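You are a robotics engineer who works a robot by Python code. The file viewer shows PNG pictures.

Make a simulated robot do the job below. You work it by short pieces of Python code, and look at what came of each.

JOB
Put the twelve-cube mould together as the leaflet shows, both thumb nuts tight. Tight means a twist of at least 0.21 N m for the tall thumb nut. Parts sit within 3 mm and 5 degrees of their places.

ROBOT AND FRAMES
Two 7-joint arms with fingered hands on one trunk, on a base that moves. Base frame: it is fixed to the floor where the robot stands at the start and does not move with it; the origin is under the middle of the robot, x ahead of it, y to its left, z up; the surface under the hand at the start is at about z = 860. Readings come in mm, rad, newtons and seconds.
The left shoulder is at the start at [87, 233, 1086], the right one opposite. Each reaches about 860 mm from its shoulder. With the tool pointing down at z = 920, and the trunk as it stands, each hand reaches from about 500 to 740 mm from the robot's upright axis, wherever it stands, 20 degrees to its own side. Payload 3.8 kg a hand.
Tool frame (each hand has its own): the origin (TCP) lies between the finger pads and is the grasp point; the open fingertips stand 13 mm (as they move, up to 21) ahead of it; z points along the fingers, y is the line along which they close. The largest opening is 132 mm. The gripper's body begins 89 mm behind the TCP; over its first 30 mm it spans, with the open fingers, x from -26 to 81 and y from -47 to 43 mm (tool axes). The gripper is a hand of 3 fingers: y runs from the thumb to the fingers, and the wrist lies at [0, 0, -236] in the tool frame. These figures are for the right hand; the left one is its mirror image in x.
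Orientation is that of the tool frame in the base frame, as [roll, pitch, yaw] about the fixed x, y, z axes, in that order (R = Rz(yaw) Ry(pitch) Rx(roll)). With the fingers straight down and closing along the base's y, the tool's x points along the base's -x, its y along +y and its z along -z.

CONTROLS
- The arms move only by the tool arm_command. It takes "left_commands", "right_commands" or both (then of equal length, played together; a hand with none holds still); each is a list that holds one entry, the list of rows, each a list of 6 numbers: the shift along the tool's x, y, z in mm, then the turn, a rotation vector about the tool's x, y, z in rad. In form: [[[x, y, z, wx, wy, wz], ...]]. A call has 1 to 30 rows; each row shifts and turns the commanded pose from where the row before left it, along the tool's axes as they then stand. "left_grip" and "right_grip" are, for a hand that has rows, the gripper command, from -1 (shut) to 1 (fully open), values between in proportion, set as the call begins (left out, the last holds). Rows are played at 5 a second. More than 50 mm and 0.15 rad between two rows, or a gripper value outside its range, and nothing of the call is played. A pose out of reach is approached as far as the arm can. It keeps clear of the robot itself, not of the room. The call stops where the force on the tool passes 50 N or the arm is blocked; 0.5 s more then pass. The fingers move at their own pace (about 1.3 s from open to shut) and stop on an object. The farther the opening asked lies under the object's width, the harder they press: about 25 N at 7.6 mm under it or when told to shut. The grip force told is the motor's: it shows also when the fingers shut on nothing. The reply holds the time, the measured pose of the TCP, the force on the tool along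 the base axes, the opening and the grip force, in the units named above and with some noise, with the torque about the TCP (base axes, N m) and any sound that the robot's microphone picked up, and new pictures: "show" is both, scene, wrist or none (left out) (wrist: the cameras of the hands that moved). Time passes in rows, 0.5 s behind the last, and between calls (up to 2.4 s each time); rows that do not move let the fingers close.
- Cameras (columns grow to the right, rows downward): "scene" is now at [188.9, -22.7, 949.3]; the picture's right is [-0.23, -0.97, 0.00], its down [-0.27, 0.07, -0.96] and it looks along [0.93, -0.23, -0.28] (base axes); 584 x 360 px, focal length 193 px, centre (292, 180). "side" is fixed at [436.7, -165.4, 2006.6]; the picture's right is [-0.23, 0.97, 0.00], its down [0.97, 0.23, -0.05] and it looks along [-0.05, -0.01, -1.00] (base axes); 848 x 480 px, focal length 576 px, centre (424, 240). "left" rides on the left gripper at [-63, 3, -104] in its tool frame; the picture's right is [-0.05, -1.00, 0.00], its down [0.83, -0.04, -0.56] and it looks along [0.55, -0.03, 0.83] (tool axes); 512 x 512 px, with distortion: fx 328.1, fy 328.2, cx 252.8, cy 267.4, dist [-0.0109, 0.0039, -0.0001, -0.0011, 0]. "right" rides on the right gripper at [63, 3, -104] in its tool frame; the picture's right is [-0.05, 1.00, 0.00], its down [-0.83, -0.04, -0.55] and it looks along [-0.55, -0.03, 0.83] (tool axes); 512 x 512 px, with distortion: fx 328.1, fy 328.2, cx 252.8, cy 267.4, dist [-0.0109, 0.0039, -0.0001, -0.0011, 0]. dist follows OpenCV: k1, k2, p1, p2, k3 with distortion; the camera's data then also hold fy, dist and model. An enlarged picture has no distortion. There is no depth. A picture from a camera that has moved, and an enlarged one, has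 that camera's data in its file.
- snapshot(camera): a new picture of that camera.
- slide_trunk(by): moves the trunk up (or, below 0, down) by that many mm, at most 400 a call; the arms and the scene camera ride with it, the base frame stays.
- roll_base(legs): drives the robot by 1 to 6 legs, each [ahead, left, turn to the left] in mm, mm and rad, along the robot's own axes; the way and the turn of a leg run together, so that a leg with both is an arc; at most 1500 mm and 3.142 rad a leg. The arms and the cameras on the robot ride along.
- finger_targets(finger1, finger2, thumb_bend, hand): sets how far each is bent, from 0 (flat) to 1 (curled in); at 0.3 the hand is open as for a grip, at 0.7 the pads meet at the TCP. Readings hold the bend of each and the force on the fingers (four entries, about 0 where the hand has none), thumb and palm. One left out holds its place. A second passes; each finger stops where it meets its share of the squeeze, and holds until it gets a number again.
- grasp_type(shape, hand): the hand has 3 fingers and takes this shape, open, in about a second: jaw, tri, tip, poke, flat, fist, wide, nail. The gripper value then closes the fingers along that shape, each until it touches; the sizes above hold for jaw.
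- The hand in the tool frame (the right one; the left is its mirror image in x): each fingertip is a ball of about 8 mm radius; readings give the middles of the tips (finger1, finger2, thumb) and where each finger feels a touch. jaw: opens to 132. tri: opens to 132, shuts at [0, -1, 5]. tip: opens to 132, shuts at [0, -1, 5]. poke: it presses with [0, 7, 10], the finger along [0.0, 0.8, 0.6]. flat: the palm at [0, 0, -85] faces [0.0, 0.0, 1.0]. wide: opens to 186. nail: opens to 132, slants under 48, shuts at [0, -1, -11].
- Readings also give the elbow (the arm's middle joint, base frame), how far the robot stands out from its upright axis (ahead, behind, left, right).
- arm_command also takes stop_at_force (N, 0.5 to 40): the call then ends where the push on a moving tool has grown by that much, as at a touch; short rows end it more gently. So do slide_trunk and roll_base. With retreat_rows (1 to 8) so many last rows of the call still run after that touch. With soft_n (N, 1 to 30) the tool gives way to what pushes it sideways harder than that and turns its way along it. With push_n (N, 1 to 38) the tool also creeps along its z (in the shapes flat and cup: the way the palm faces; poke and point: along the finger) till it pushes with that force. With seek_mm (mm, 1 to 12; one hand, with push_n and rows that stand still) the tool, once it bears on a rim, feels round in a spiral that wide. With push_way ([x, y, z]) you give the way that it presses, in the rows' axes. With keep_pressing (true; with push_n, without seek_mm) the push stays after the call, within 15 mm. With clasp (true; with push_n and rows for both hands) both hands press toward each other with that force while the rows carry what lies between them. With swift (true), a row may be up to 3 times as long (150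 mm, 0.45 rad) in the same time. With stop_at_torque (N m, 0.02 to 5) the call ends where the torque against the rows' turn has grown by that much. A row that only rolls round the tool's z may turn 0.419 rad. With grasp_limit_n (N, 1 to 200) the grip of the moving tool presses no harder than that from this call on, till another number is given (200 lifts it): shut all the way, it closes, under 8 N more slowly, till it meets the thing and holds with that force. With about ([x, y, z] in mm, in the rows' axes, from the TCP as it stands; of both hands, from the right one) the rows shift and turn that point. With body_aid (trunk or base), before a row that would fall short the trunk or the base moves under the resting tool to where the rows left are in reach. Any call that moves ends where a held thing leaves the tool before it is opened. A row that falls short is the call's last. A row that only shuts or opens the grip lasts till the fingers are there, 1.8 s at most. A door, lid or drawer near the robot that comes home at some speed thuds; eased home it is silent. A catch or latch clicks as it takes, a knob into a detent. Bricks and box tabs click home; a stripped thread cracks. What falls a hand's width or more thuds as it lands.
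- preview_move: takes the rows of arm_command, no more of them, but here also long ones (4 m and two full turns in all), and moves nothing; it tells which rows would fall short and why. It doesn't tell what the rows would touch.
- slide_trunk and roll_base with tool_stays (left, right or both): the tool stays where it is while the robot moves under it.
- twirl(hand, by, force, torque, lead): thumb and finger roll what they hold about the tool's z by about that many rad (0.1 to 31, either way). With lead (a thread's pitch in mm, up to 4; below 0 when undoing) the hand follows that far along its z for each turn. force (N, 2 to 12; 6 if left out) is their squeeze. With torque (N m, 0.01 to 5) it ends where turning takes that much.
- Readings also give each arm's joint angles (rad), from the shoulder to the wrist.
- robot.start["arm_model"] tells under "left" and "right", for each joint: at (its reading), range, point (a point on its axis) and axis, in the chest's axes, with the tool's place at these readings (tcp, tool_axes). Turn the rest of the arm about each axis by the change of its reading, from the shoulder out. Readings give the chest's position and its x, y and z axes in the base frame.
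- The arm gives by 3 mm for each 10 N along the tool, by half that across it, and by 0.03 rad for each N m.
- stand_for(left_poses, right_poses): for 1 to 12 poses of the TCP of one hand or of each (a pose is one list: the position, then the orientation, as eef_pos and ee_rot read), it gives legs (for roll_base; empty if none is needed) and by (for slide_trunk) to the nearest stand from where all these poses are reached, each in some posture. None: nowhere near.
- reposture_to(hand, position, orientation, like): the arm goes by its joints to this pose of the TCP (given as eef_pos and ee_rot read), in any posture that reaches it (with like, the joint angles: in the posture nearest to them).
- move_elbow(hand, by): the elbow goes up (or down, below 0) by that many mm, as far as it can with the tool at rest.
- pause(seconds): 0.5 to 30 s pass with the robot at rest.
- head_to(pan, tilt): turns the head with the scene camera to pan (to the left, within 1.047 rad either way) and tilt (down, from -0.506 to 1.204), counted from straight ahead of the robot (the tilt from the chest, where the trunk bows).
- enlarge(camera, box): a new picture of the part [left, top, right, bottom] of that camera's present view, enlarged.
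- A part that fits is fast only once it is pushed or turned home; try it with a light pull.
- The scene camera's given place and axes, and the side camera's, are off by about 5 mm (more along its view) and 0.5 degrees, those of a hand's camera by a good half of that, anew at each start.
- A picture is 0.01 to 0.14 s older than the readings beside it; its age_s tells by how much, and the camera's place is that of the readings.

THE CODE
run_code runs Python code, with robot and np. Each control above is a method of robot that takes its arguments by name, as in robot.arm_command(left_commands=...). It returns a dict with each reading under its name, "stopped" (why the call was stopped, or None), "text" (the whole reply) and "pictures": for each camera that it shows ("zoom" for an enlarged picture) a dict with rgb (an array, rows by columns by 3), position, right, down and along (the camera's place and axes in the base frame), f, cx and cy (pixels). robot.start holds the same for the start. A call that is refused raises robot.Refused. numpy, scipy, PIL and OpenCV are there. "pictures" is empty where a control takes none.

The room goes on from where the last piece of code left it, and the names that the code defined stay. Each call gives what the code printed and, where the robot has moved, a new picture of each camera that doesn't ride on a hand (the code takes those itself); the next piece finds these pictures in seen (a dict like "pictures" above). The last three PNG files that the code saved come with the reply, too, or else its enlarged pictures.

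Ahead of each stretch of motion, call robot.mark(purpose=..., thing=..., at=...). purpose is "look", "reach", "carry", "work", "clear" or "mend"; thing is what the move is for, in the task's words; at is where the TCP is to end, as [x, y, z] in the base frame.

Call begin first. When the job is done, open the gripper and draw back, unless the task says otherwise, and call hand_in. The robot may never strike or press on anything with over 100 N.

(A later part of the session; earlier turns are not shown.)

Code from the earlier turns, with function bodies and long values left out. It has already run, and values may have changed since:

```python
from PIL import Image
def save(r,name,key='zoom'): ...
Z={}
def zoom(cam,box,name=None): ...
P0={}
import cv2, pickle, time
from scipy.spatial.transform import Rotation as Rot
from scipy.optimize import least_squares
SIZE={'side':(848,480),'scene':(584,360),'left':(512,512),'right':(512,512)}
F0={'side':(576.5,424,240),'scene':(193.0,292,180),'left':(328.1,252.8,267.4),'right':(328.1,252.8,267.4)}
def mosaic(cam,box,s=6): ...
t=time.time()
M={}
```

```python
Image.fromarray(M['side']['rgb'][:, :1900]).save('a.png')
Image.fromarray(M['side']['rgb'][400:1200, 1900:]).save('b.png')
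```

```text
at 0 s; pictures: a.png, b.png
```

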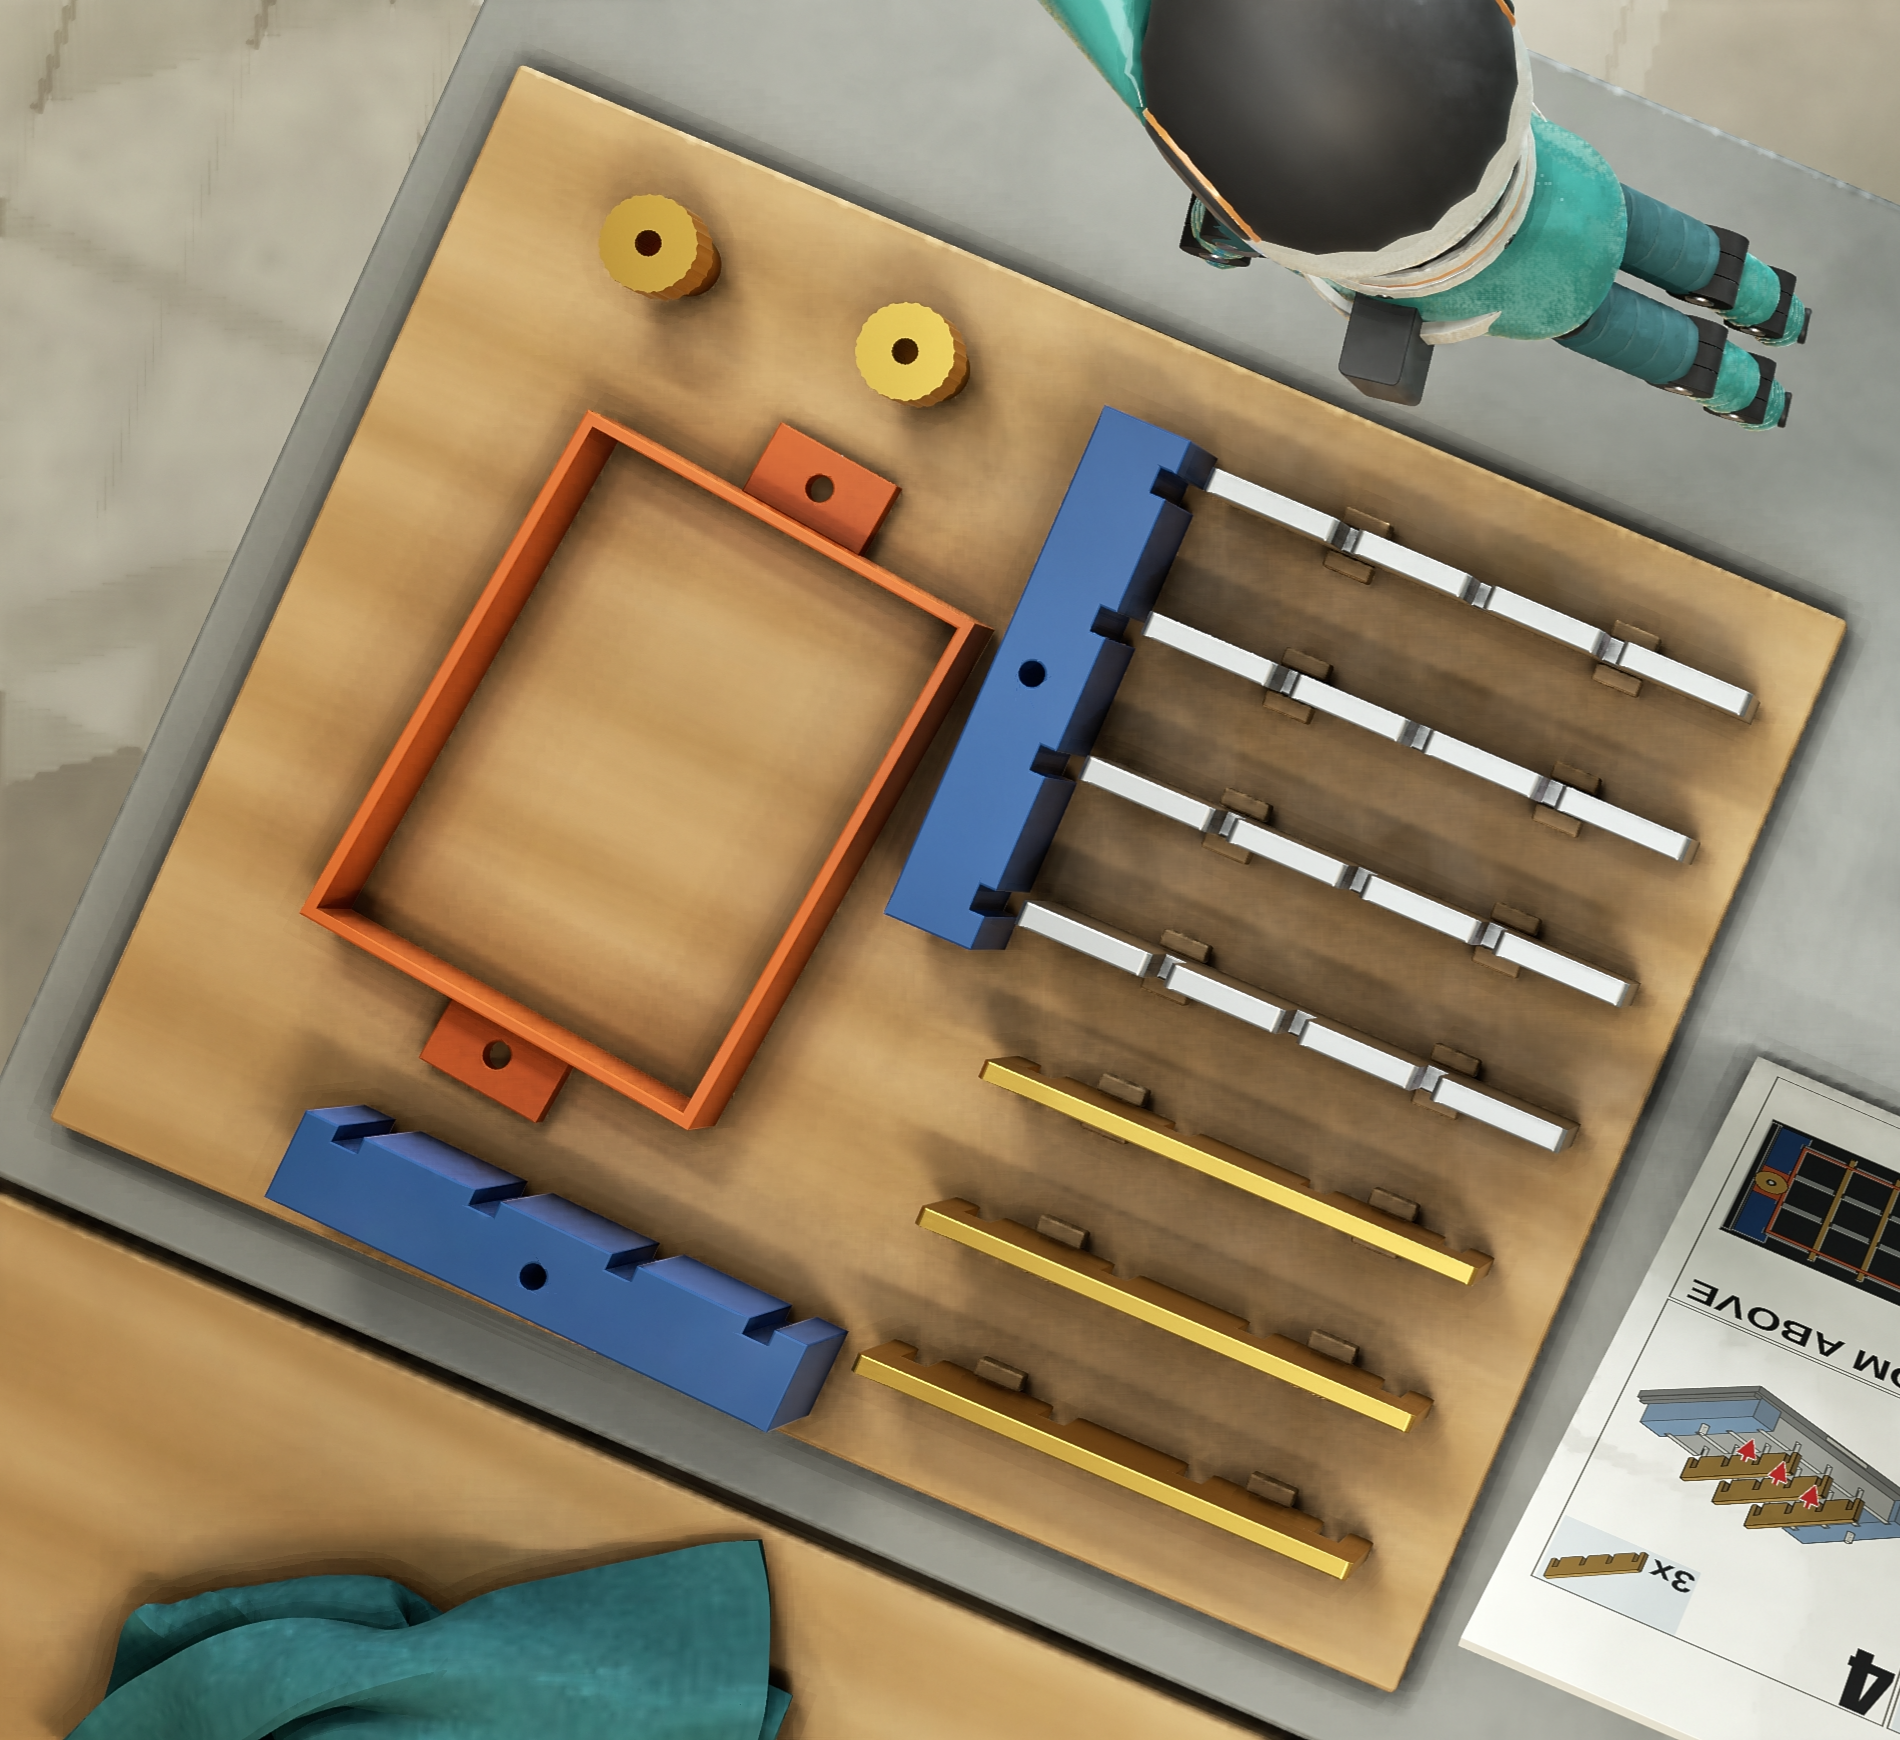

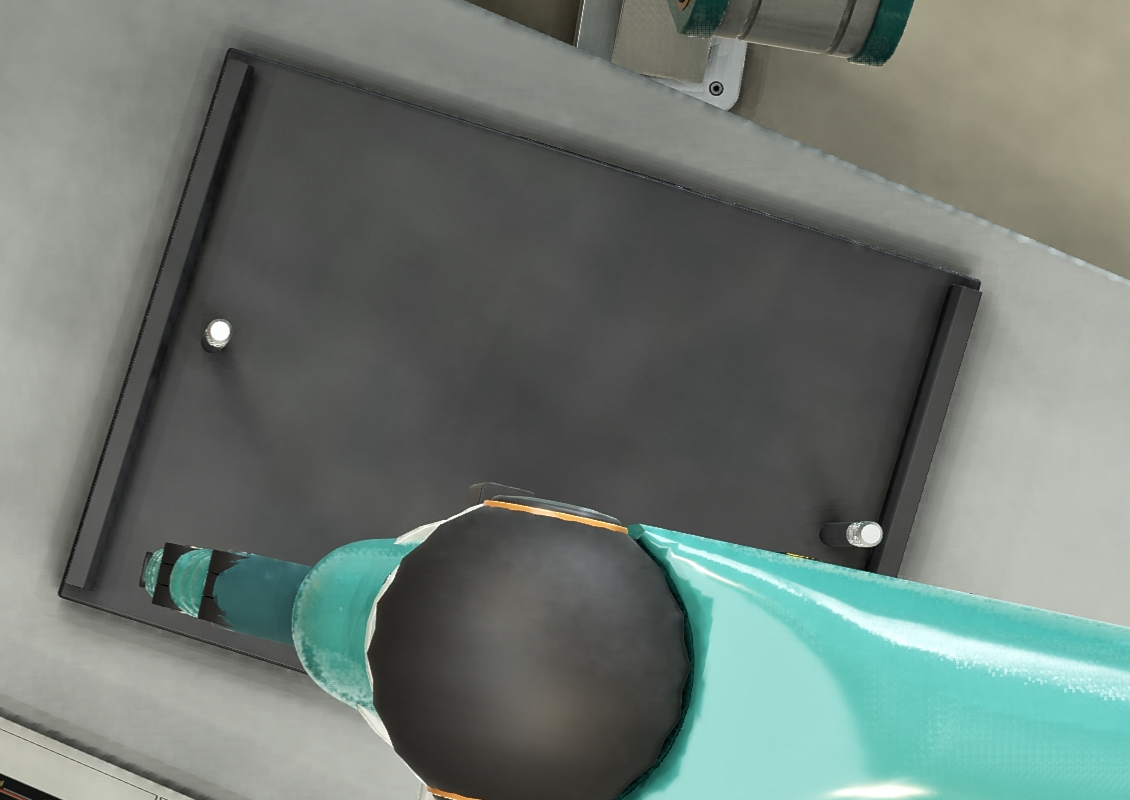

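```python
def camR(c): 
    R=np.array([c['right'],c['down'],c['along']]).T
    u,_,v=np.linalg.svd(R); return u@v
def proj(c,P,d=None):
    R=camR(c); t=np.array(c['position'],float)
    if d is not None:
        t=t+R@d[:3]; R=R@Rot.from_rotvec(d[3:6]).as_matrix()
    q=(np.atleast_2d(P)-t)@R
    return np.c_[c['f']*q[:,0]/q[:,2]+c['cx'],c['f']*q[:,1]/q[:,2]+c['cy']]
def ray(c,uv,d=None):
    R=camR(c); t=np.array(c['position'],float)
    if d is not None:
        t=t+R@d[:3]; R=R@Rot.from_rotvec(d[3:6]).as_matrix()
    v=R@np.array([(uv[0]-c['cx'])/c['f'],(uv[1]-c['cy'])/c['f'],1]); return t,v/np.linalg.norm(v)
def atz(c,uv,z,d=None):
    t,v=ray(c,uv,d); return t+v*(z-t[2])/v[2]
def crops(items,half=30,k=5,cols=7,name='a.png'):
    tiles=[]
    for lab,img,(u,v) in items:
        u0,v0=int(round(u)),int(round(v))
        pad=cv2.copyMakeBorder(img,half+50,half+50,half+50,half+50,cv2.BORDER_CONSTANT)
        t=pad[v0+50:v0+50+2*half,u0+50:u0+50+2*half].astype(np.float32)
        lo,hi=np.percentile(t,0.5),np.percentile(t,99.5); t=((t-lo)/(hi-lo+1e-3)).clip(0,1)**0.8*255
        t=cv2.resize(t.astype(np.uint8),None,fx=k,fy=k,interpolation=cv2.INTER_CUBIC)
        c=(int(round((u-u0+half)*k)),int(round((v-v0+half)*k)))
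        for a,b in(((-14,0),(-4,0)),((4,0),(14,0)),((0,-14),(0,-4)),((0,4),(0,14))):
            cv2.line(t,(c[0]+a[0],c[1]+a[1]),(c[0]+b[0],c[1]+b[1]),(255,0,255),1)
        cv2.putText(t,lab,(3,14),cv2.FONT_HERSHEY_SIMPLEX,0.5,(0,255,0),1)
        tiles.append(t)
    while len(tiles)%cols: tiles.append(np.zeros_like(tiles[0]))
    Image.fromarray(np.vstack([np.hstack(tiles[i:i+cols]) for i in range(0,len(tiles),cols)])).save(name)
obs={
'side':{'sR':(2120,730),'sL':(2771,933),'rRn':(2131,458),'rRf':(1966,983),'rLn':(2882,692),'Ah':(1032,673),'A1':(1105,406),'A2':(1189,441),'A3':(885,912),'A4':(970,949),'Bh':(533,1276),'B3':(768,1432),'B4':(809,1347),'n2':(905,351),'lug':(819,488),'F2':(975,624),'F3':(690,1129),'T1':(1845,622),'T2':(1393,1692)},
'right':{'Ah':(477,821),'A1':(383,498),'A2':(514,511),'A3':(463,1057),'A4':(561,1066),'n2':(97,492),'lug':(140,629),'F2':(388,755),'F3':(404,1204),'Bh':(348,1340),'B3':(597,1386),'B4':(601,1342),'T1':(1402,441),'T2':(1141,1347),'rRn':(1812,103),'rRf':(1597,808)},
'left':{'sR':(1452,987),'rRf':(1685,355),'rRn':(1367,1143)},
'scene':{'sL':(746,152),'sR':(2184,126),'rRn':(2774,660),'rRf':(2068,292),'T1':(2670,458)}}
crops([(c[:2]+':'+n,M[c]['rgb'],uv) for c in obs for n,uv in obs[c].items()],half=24,k=5,cols=8)
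```

```text
at 0 s; pictures: a.png
```

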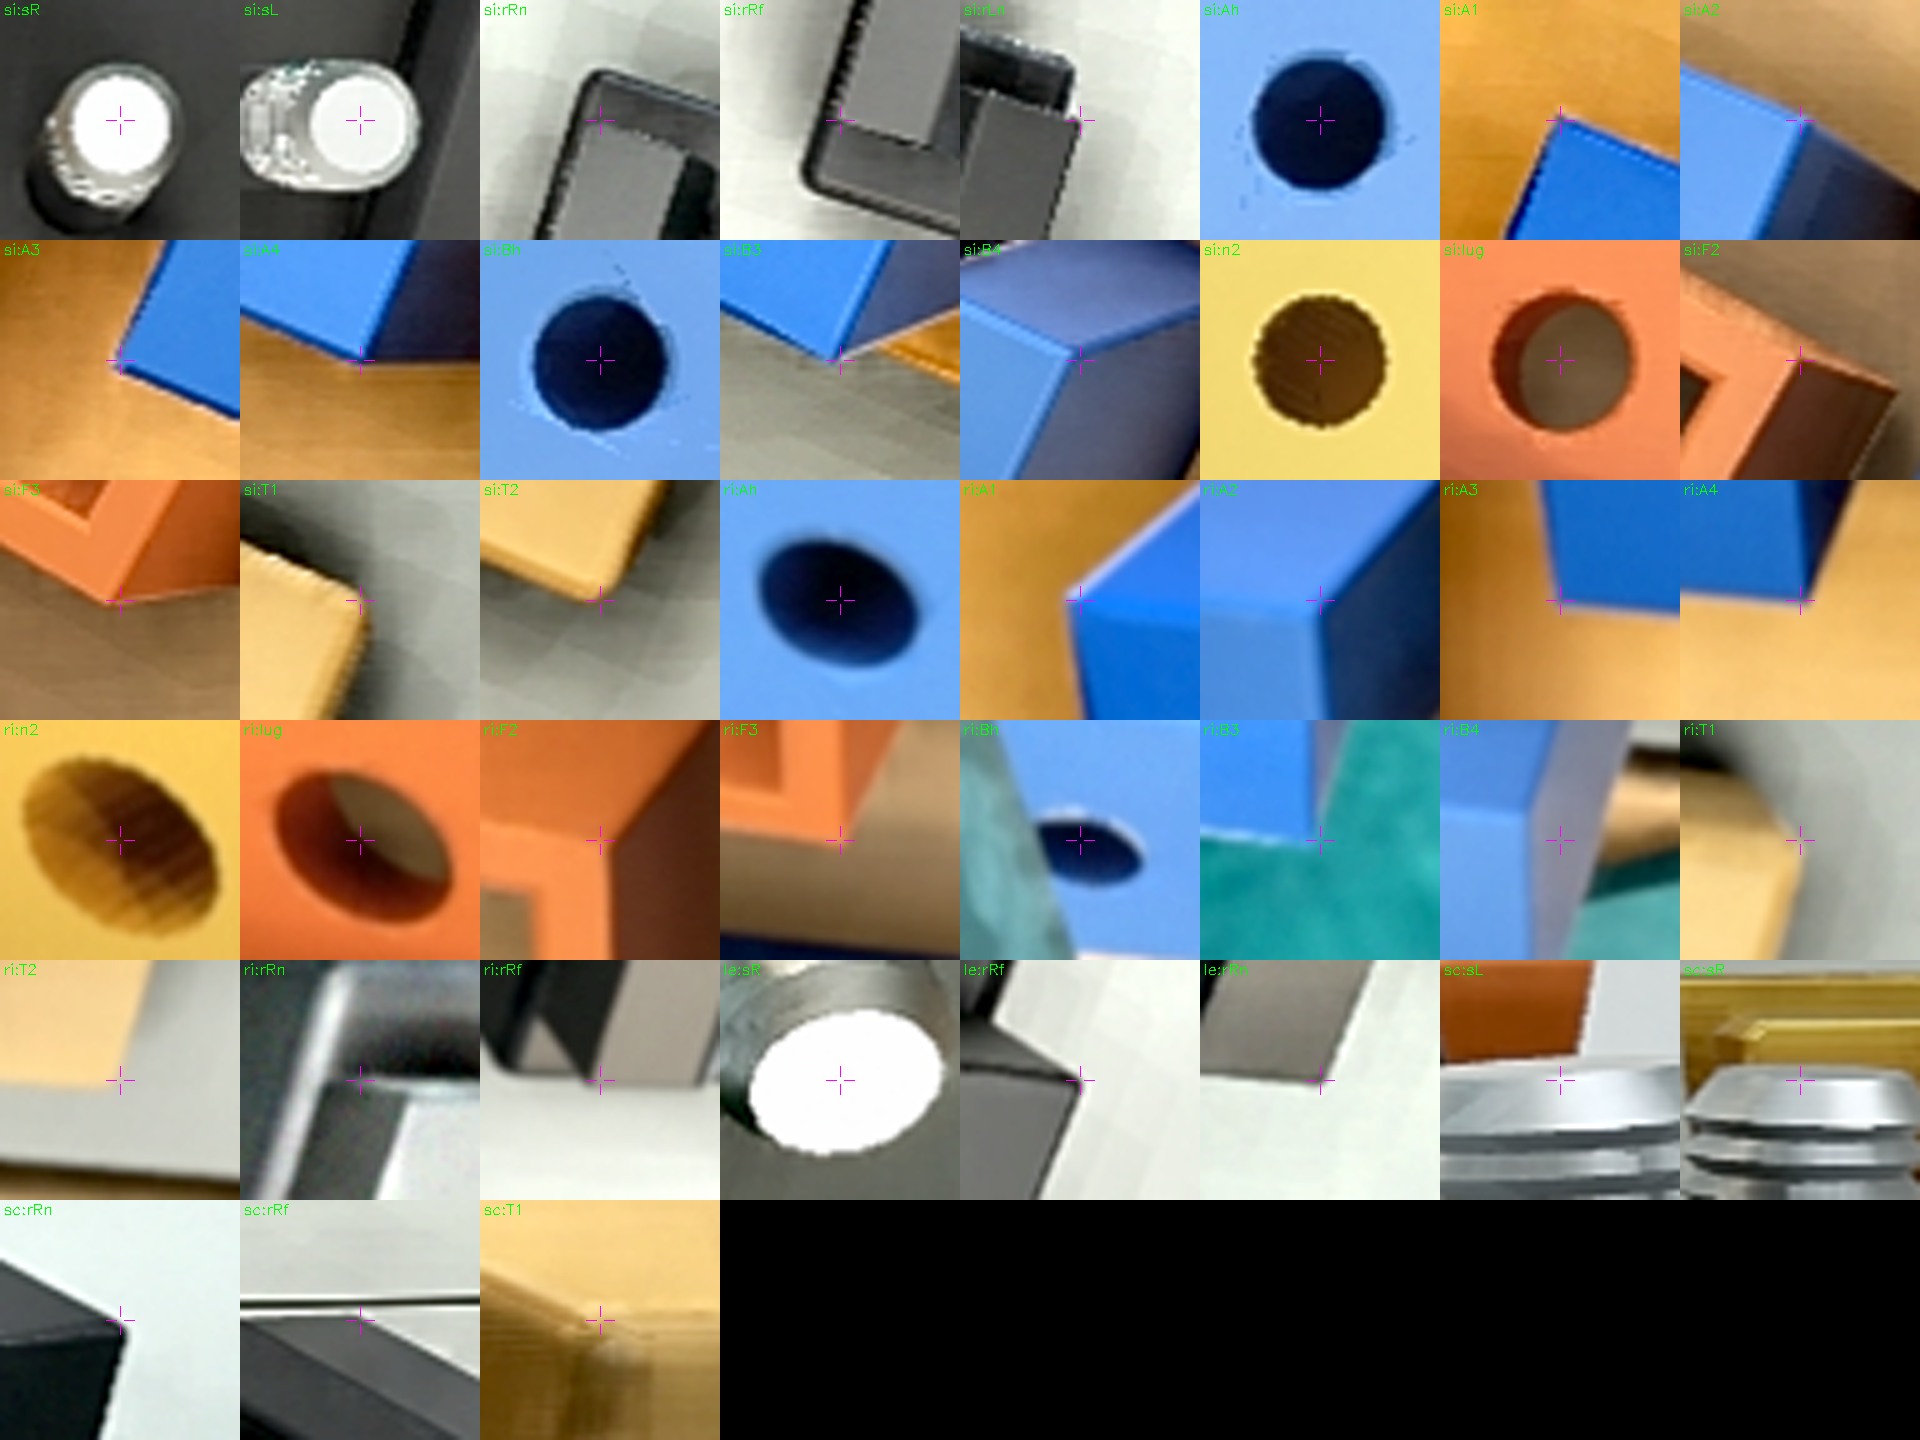

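```python
fix={'side':{'sR':(0.2,0.8),'sL':(0.4,0.6),'rRn':(-1,0),'rRf':(-1,0.5),'Ah':(0,0.8),'Bh':(0,.6),'B3':(-1,0),'B4':(-1,-1.5),'F3':(-1,0.5),'T1':(1,0)},
'right':{'Ah':(-.4,.4),'A2':(-.5,1),'n2':(0,1.2),'lug':(.8,1.4),'F2':(1.5,1),'Bh':(0,2.5),'B4':(-6.5,-5.5),'rRn':(-6.5,0.5),'rRf':(0,1),'A3':(0,1),'T2':(-1,2),'B3':(-1,2)},
'left':{'sR':(1.2,.4),'rRn':(0,1),'rRf':(0,1)},'scene':{'sL':(0,-3),'sR':(0,-2),'rRn':(1.5,1.5),'rRf':(0,-1),'T1':(2,3)}}
for c in fix:
    for n,d in fix[c].items(): obs[c][n]=(obs[c][n][0]+d[0],obs[c][n][1]+d[1])
obs['side'].update({'B1':(265,1196),'B2':(306,1111),'n1':(648,243),'lug2':(497,1054.5),'F1':(590,411),'F4':(301,911),'T0':(523,66),'T3':(52,1117)})
obs['right'].update({'A1b':(443,446),'A2b':(563,459)})
obs['scene'].update({'sLb':(836,530),'sRb':(2157,447)})
obs['left'].update({'sRb':(1370,789)})
def fr(x,y,th,a,b,z): return np.array([x+a*np.cos(th)-b*np.sin(th),y+a*np.sin(th)+b*np.cos(th),z])
par=dict(mx=350,my=-20,mth=1.5,S=210,zS=930,Ro=130,Rl=90,zR=880,zB=872,zT=872,Ax=370,Ay=-470,Ath=1.4,Bx=600,By=-580,Bth=3.0,ao=15,ai=15,Lb=176,Hb=40,n1x=270,n1y=-620,n2x=280,n2y=-540,zN=905,Fx=420,Fy=-590,Fth=-0.3,Fl=190,Fw=140,zF=900,zL=878,Tx=450,Ty=-500,Tth=-0.17,Tl=380,Tw=460)
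def model(p):
    g=type('o',(),p); P={}
    m=lambda a,b,z:fr(g.mx,g.my,g.mth,a,b,z)   # a along studs (+y), b toward robot
    P['sR']=m(-g.S/2,0,g.zS);P['sL']=m(g.S/2,0,g.zS);P['sRb']=m(-g.S/2,0,g.zB);P['sLb']=m(g.S/2,0,g.zB)
    P['rRn']=m(-g.Ro,g.Rl,g.zR);P['rRf']=m(-g.Ro,-g.Rl,g.zR);P['rLn']=m(g.Ro,g.Rl,g.zR)
    z=g.zT+g.Hb
    A=lambda a,b,z:fr(g.Ax,g.Ay,g.Ath,a,b,z); B=lambda a,b,z:fr(g.Bx,g.By,g.Bth,a,b,z)
    P['Ah']=A(0,0,z);P['A1']=A(-g.ao,g.Lb/2,z);P['A2']=A(g.ai,g.Lb/2,z);P['A3']=A(-g.ao,-g.Lb/2,z);P['A4']=A(g.ai,-g.Lb/2,z)
    P['A1b']=A(-g.ao,g.Lb/2,g.zT);P['A2b']=A(g.ai,g.Lb/2,g.zT)
    P['Bh']=B(0,0,z);P['B1']=B(-g.ao,g.Lb/2,z);P['B2']=B(g.ai,g.Lb/2,z);P['B3']=B(-g.ao,-g.Lb/2,z);P['B4']=B(g.ai,-g.Lb/2,z)
    P['n1']=np.array([g.n1x,g.n1y,g.zN]);P['n2']=np.array([g.n2x,g.n2y,g.zN])
    F=lambda a,b,z:fr(g.Fx,g.Fy,g.Fth,a,b,z)
    P['lug']=F(-g.S/2,0,g.zL);P['lug2']=F(g.S/2,0,g.zL)
    P['F1']=F(-g.Fl/2,-g.Fw/2,g.zF);P['F2']=F(-g.Fl/2,g.Fw/2,g.zF);P['F3']=F(g.Fl/2,g.Fw/2,g.zF);P['F4']=F(g.Fl/2,-g.Fw/2,g.zF)
    T=lambda a,b:fr(g.Tx,g.Ty,g.Tth,a*g.Tl/2,b*g.Tw/2,g.zT)
    P['T0']=T(-1,-1);P['T1']=T(-1,1);P['T2']=T(1,1);P['T3']=T(1,-1)
    return P
cams=['side','scene','left','right']
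sig={'side':[4,4,8,.006,.006,.006],'scene':[4,4,6,.006,.006,.006],'left':[2,2,3,.0035,.0035,.0035],'right':[2,2,3,.0035,.0035,.0035]}
keys=list(par)
def res(x,show=False):
    p=dict(zip(keys,x[:len(keys)])); P=model(p); r=[]
    for i,c in enumerate(cams):
        d=x[len(keys)+6*i:][:6]; r+=list(d/np.array(sig[c]))
        for n,uv in obs[c].items():
            e=proj(M[c],P[n],d)[0]-uv; w=3 if n[0]=='T' or n[-1]=='b' else 1
            r+=list(e/w)
            if show and np.abs(e).max()>1.5: print(c,n,e.round(1))
    return np.array(r)
s=least_squares(res,np.r_[[par[k] for k in keys],np.zeros(24)],loss='soft_l1',x_scale='jac')
res(s.x,True); sd=np.sqrt(np.diag(np.linalg.inv(s.jac.T@s.jac)))
G=dict(zip(keys,s.x)); D={c:s.x[len(keys)+6*i:][:6] for i,c in enumerate(cams)}
print({k:(round(G[k],3),round(sd[i],3)) for i,k in enumerate(keys)})
np.set_printoptions(suppress=True,precision=4,linewidth=170)
for c in cams: print(c,D[c])
```

```text
side A2 [1.7 0.5]
side F3 [-0.4 -1.5]
side T1 [1.8 1.3]
scene sLb [ 1.6 -0.7]
scene sRb [-4.3  1.6]
left sRb [1.2 2.7]
right B4 [-0.2  1.9]
right rRn [9.9 0.8]
right rRf [-5.3 -1. ]
right A2b [-1.6  0.1]
{'mx': (np.float64(366.048), np.float64(1.818)), 'my': (np.float64(-29.331), np.float64(1.611)), 'mth': (np.float64(1.494), np.float64(0.003)), 'S': (np.float64(211.51), np.float64(1.251)), 'zS': (np.float64(932.987), np.float64(2.25)), 'Ro': (np.float64(128.395), np.float64(0.773)), 'Rl': (np.float64(89.861), np.float64(0.532)), 'zR': (np.float64(884.203), np.float64(2.425)), 'zB': (np.float64(876.319), np.float64(2.466)), 'zT': (np.float64(872.473), np.float64(2.499)), 'Ax': (np.float64(416.19), np.float64(1.961)), 'Ay': (np.float64(-474.728), np.float64(2.283)), 'Ath': (np.float64(1.398), np.float64(0.003)), 'Bx': (np.float64(635.953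), np.float64(2.589)), 'By': (np.float64(-582.484), np.float64(2.931)), 'Bth': (np.float64(2.935), np.float64(0.003)), 'ao': (np.float64(12.713), np.float64(0.234)), 'ai': (np.float64(16.745), np.float64(0.249)), 'Lb': (np.float64(175.245), np.float64(1.059)), 'Hb': (np.float64(39.525), np.float64(0.903)), 'n1x': (np.float64(309.164), np.float64(2.226)), 'n1y': (np.float64(-628.522), np.float64(3.108)), 'n2x': (np.float64(324.531), np.float64(2.073)), 'n2y': (np.float64(-540.038), np.float64(2.649)), 'zN': (np.float64(908.148), np.float64(2.578)), 'Fx': (np.float64(473.48), np.float64(2.193)), 'Fy': (np.float64(-595.386), np.float64(2.922)), 'Fth': (np.float64(-0.278), np.float64(0.003)), 'Fl': (np.float64(184.764), np.float64(1.147)), 'Fw': (np.float64(143.339), np.float64(0.927)), 'zF': (np.float64(895.732), np.float64(2.509)), 'zL': (np.float64(878.377), np.float64(2.596)), 'Tx': (np.float64(483.644), np.float64(2.14)), 'Ty': (np.float64(-495.826), np.float64(2.508)), 'Tth': (np.float64(-0.174), np.float64(0.003)), 'Tl': (np.float64(377.137), np.float64(2.358)), 'Tw': (np.float64(476.987), np.float64(2.983))}
side [-0.043  -1.0776 -0.4213 -0.0008  0.002   0.0036]
scene [-0.5719  1.4985 -2.715   0.0004 -0.0061  0.0021]
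left [ 0.1795  0.1146  1.8607  0.0032 -0.0005  0.0029]
right [ 0.1069  1.6558 -0.09    0.008   0.0013 -0.0009]
at 0 s; pictures: none, as the robot has not moved
```

```python
obs['right']['rRn']=(1821,105)
s=least_squares(res,s.x,loss='soft_l1',x_scale='jac'); res(s.x,True)
G={k:float(v) for k,v in zip(keys,s.x)}; D={c:s.x[len(keys)+6*i:][:6] for i,c in enumerate(cams)}
print({k:round(v,3) for k,v in G.items()})
for c in cams: print(c,D[c])
def rectify(c,d,x,y,th,z,ar,br,k=8):
    a=np.arange(ar[0]*k,ar[1]*k)/k+.5/k; b=np.arange(br[1]*k,br[0]*k,-1)/k-.5/k
    A,B=np.meshgrid(a,b); P=np.c_[(x+A*np.cos(th)-B*np.sin(th)).ravel(),(y+A*np.sin(th)+B*np.cos(th)).ravel(),np.full(A.size,z)]
    uv=(proj(c,P,d)-.5).reshape(A.shape+(2,)).astype(np.float32)
    return cv2.remap(c['rgb'],uv[...,0],uv[...,1],cv2.INTER_CUBIC)
def grid(im,ar,br,k=8,step=10):
    im=im.copy()
    for a in range(int(np.ceil(ar[0]/step))*step,int(ar[1]),step):
        u=int((a-ar[0])*k); cv2.line(im,(u,0),(u,8),(255,0,255),1); cv2.putText(im,str(a),(u-10,20),0,0.35,(255,0,255),1)
    for b in range(int(np.ceil(br[0]/step))*step,int(br[1]),step):
        v=int((br[1]-b)*k); cv2.line(im,(0,v),(8,v),(255,0,255),1); cv2.putText(im,str(b),(10,v+4),0,0.35,(255,0,255),1)
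    return im
zt=G['zT']+G['Hb']
ends=[((1210,478),(1750,706)),((1147,621),(1688,849)),((1085,765),(1626,994)),((1023,910),(1564,1139)),((983,1068),(1475,1275)),((920,1214),(1413,1422)),((856,1361),(1350,1569))]
PL=[]
rows=[]
for e in ends:
    a,b=[atz(M['side'],u,zt,D['side']) for u in e]; c=(a+b)/2; th=np.arctan2(*(b-a)[1::-1]); PL.append([c[0],c[1],th]); print(c,th,np.linalg.norm(b-a))
    for cam in('side','right'):
        rows.append(grid(rectify(M[cam],D[cam],c[0],c[1],th,zt,(-110,110),(-7,7)),(-110,110),(-7,7)))
Image.fromarray(np.vstack(rows)).save('a.png')
```

```text
scene sLb [ 1.6 -0.6]
scene sRb [-4.1  1.5]
left sRb [1.2 2.7]
right B4 [-0.2  1.7]
right rRf [-2.5  0. ]
{'mx': 366.548, 'my': -29.136, 'mth': 1.494, 'S': 211.279, 'zS': 933.657, 'Ro': 128.254, 'Rl': 89.713, 'zR': 884.91, 'zB': 877.065, 'zT': 873.037, 'Ax': 416.458, 'Ay': -474.453, 'Ath': 1.398, 'Bx': 636.123, 'By': -582.21, 'Bth': 2.934, 'ao': 12.693, 'ai': 16.726, 'Lb': 175.124, 'Hb': 39.493, 'n1x': 309.456, 'n1y': -627.976, 'n2x': 324.907, 'n2y': -539.501, 'zN': 908.777, 'Fx': 473.719, 'Fy': -594.972, 'Fth': -0.278, 'Fl': 184.734, 'Fw': 143.211, 'zF': 896.345, 'zL': 878.951, 'Tx': 483.979, 'Ty': -495.599, 'Tth': -0.174, 'Tl': 376.87, 'Tw': 476.526}
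side [ 0.0407 -1.1929 -0.4969 -0.0014  0.0021  0.0041]
scene [-1.1756  0.6643 -2.2996  0.0003 -0.005   0.0023]
left [ 0.0806  0.1806  1.3875  0.0035 -0.0008  0.0034]
right [-0.1295  1.1744  0.4133  0.0057  0.0017 -0.0016]
[ 359.2722 -342.1208  912.5303] 1.396456168511876 186.6960521693354
[ 407.9811 -350.9398  912.5303] 1.3979022051815928 186.6017161897758
[ 456.9141 -359.4587  912.5303] 1.3971307717557702 186.33690317014367
[ 505.7964 -367.9046  912.5303] 1.3979205331948263 185.94661273897847
[ 555.2648 -376.9116  912.5303] 1.4008702479685364 168.5914336421624
[ 604.2271 -385.3297  912.5303] 1.4006712163767099 168.65005063016415
[ 653.2052 -393.9808  912.5303] 1.4021752710775957 168.58455715065986
at 0 s; pictures: a.png
```

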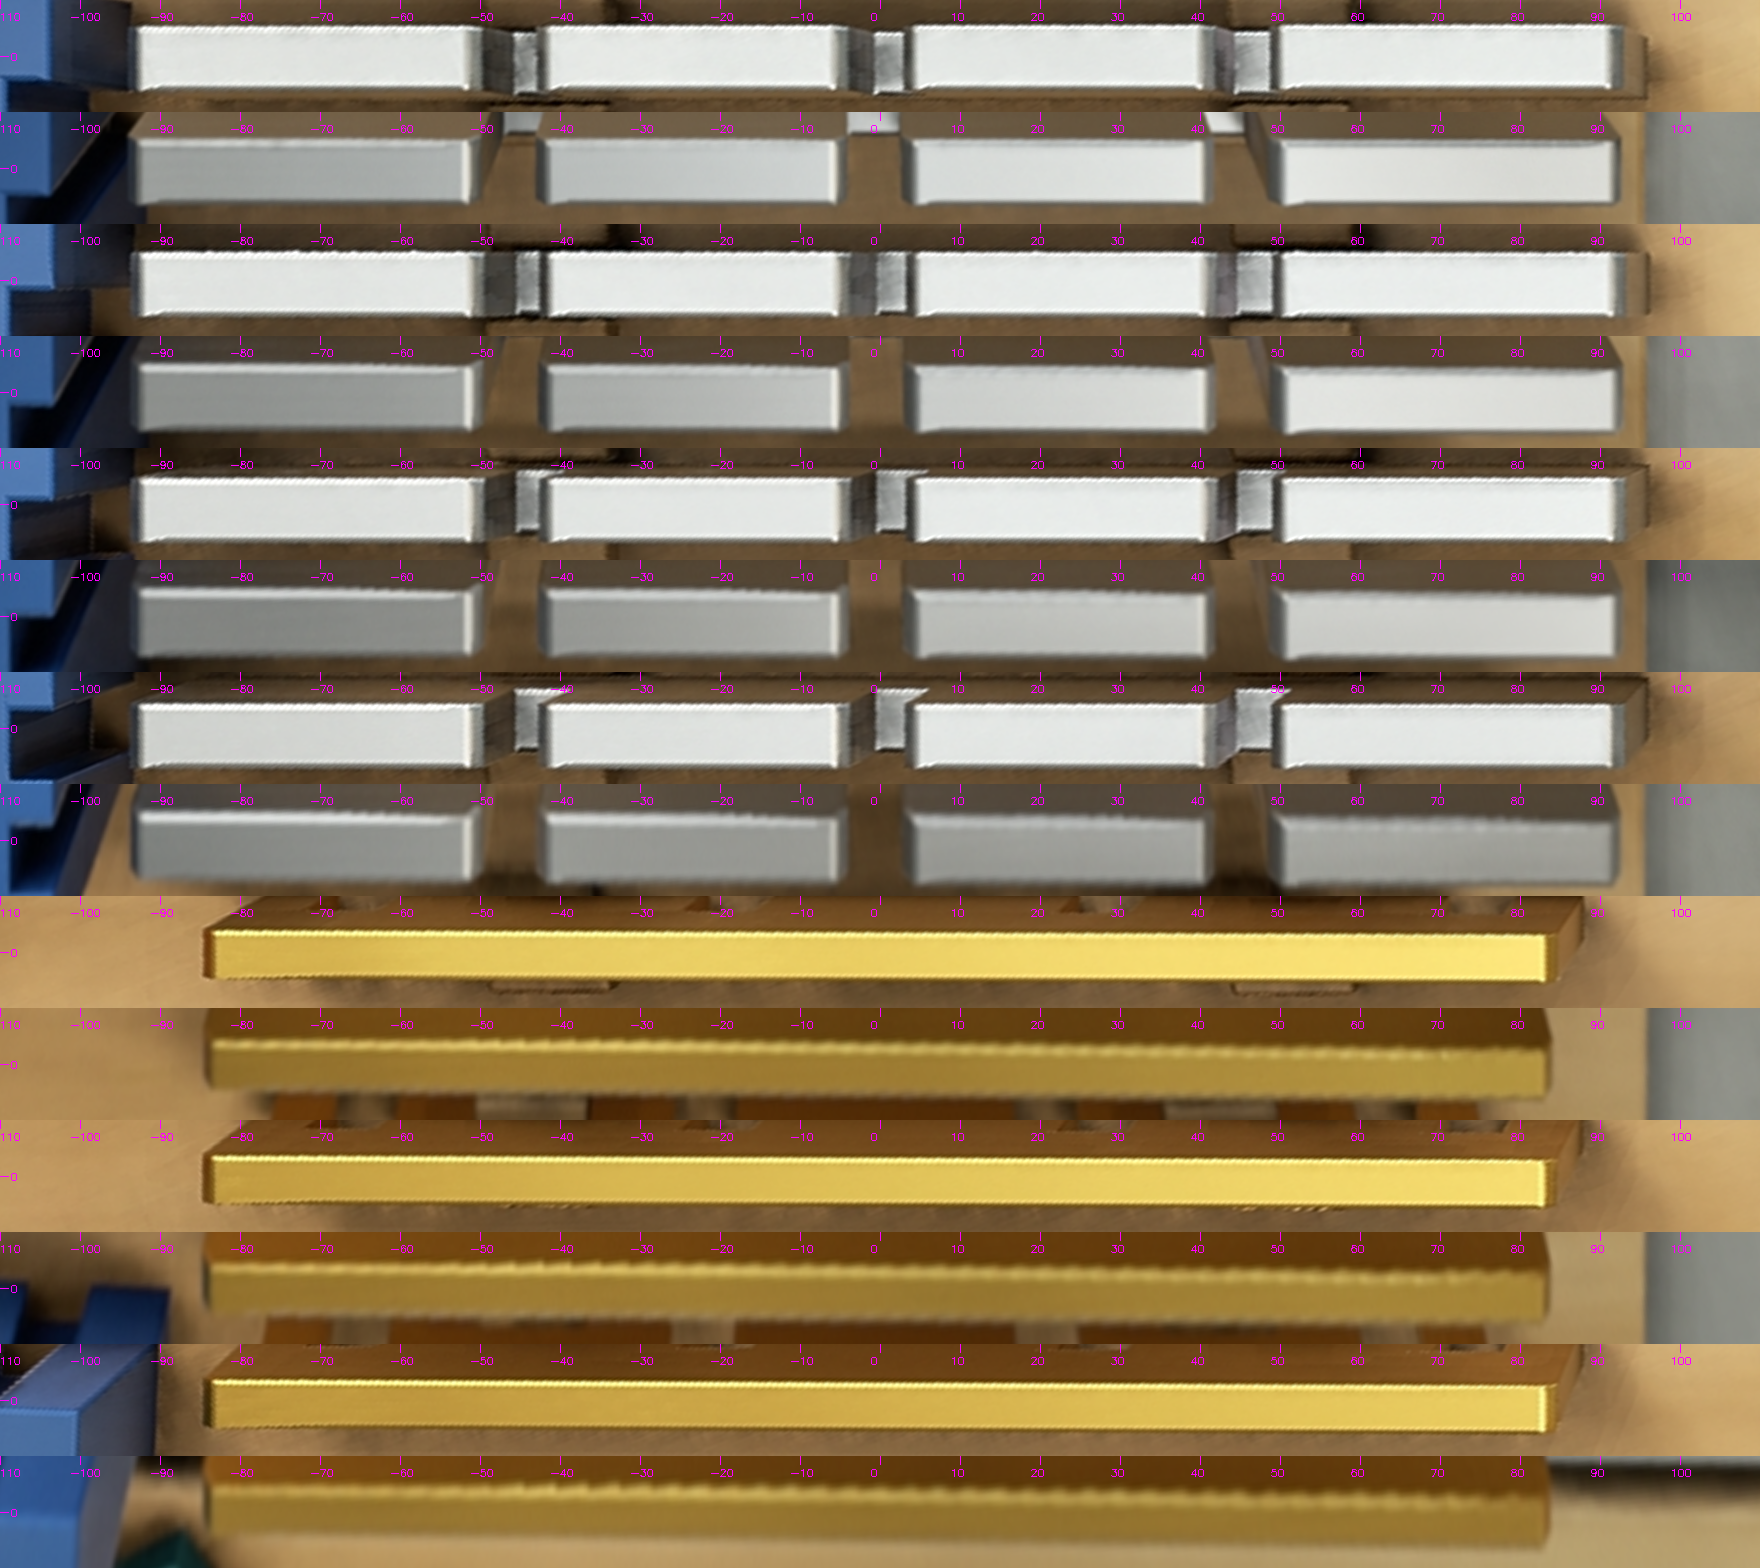

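```python
rows=[]
for n,cam in(('A','side'),('A','right'),('B','side')):
    rows.append(grid(rectify(M[cam],D[cam],G[n+'x'],G[n+'y'],G[n+'th']-np.pi/2,zt,(-95,95),(-25,25),10),(-95,95),(-25,25),10))
Image.fromarray(np.vstack(rows)).save('a.png')
def vrect(c,d,x,y,th,off,ar,zr,k=8):
    a=np.arange(ar[0]*k,ar[1]*k)/k+.5/k; b=np.arange(zr[1]*k,zr[0]*k,-1)/k-.5/k
    A,B=np.meshgrid(a,b); P=np.c_[(x+A*np.cos(th)-off*np.sin(th)).ravel(),(y+A*np.sin(th)+off*np.cos(th)).ravel(),B.ravel()]
    uv=(proj(c,P,d)-.5).reshape(A.shape+(2,)).astype(np.float32)
    return grid(cv2.remap(c['rgb'],uv[...,0],uv[...,1],cv2.INTER_CUBIC),ar,zr,k)
Image.fromarray(np.vstack([vrect(M['scene'],D['scene'],*PL[0],4,(-100,100),(860,920),9),vrect(M['right'],D['right'],*PL[4],3,(-100,100),(860,920),9)])).save('b.png')
def Rt(psi): return np.array([[-np.sin(psi),np.cos(psi),0],[np.cos(psi),np.sin(psi),0],[0,0,-1]]).T
def pose(x,y,z,psi): return [float(x),float(y),float(z)]+[float(v) for v in Rot.from_matrix(Rt(psi)).as_euler('xyz')]
mth=G['mth']
def MP(a,b,z=0): return fr(G['mx'],G['my'],G['mth'],a,b,z)
poses=[pose(G['Ax'],G['Ay'],910,4.54),pose(G['Bx'],G['By'],910,2.935),pose(*PL[6][:2],910,2.97),pose(*PL[0][:2],910,2.97),pose(G['Fx'],G['Fy'],885,4.43),pose(G['n1x'],G['n1y'],905,3.5),
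 pose(*MP(-106,0,914),4.635),pose(*MP(106,0,914),4.635),pose(*MP(0,72,914),3.065),pose(*MP(0,-72,914),3.065),pose(*MP(106,0,990),4.635),pose(G['Bx'],G['By'],980,2.935)]
r=robot.stand_for(right_poses=poses); print(r['text'])
for p in poses:
    print(np.round(p,2),robot.stand_for(right_poses=[p])['text'][:200].replace('\n',' | '))
```

```text
legs: [[75.0, -225.0, 0.0], [0.0, 0.0, 0.262]]
by: 100.0
[ 416.46 -474.45  910.      3.14    0.     -0.17] legs: [] | by: 0.0
[ 636.12 -582.21  910.     -3.14    0.     -1.78] legs: [[75.0, -225.0, 0.0], [0.0, 0.0, 0.262]] | by: 100.0
[ 653.21 -393.98  910.     -3.14    0.     -1.74] legs: [[75.0, 0.0, 0.0], [0.0, 0.0, 0.262]] | by: 0.0
[ 359.27 -342.12  910.     -3.14    0.     -1.74] legs: [] | by: 0.0
[ 473.72 -594.97  885.      3.14    0.     -0.28] legs: [[75.0, 0.0, 0.0]] | by: 0.0
[ 309.46 -627.98  905.      3.14    0.     -1.21] legs: [] | by: 0.0
[ 358.38 -134.82  914.      3.14    0.     -0.08] legs: [] | by: 0.0
[374.71  76.55 914.     3.14   0.    -0.08] legs: [] | by: 100.0
[294.76 -23.59 914.    -3.14   0.    -1.65] legs: [] | by: 0.0
[438.33 -34.68 914.    -3.14   0.    -1.65] legs: [] | by: 100.0
[374.71  76.55 990.     3.14   0.    -0.08] legs: [] | by: -100.0
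[ 636.12 -582.21  980.     -3.14    0.     -1.78] legs: [[75.0, -225.0, 0.0], [0.0, 0.0, 0.262]] | by: 100.0
at 0 s; pictures: scene, side, a.png, b.png
```

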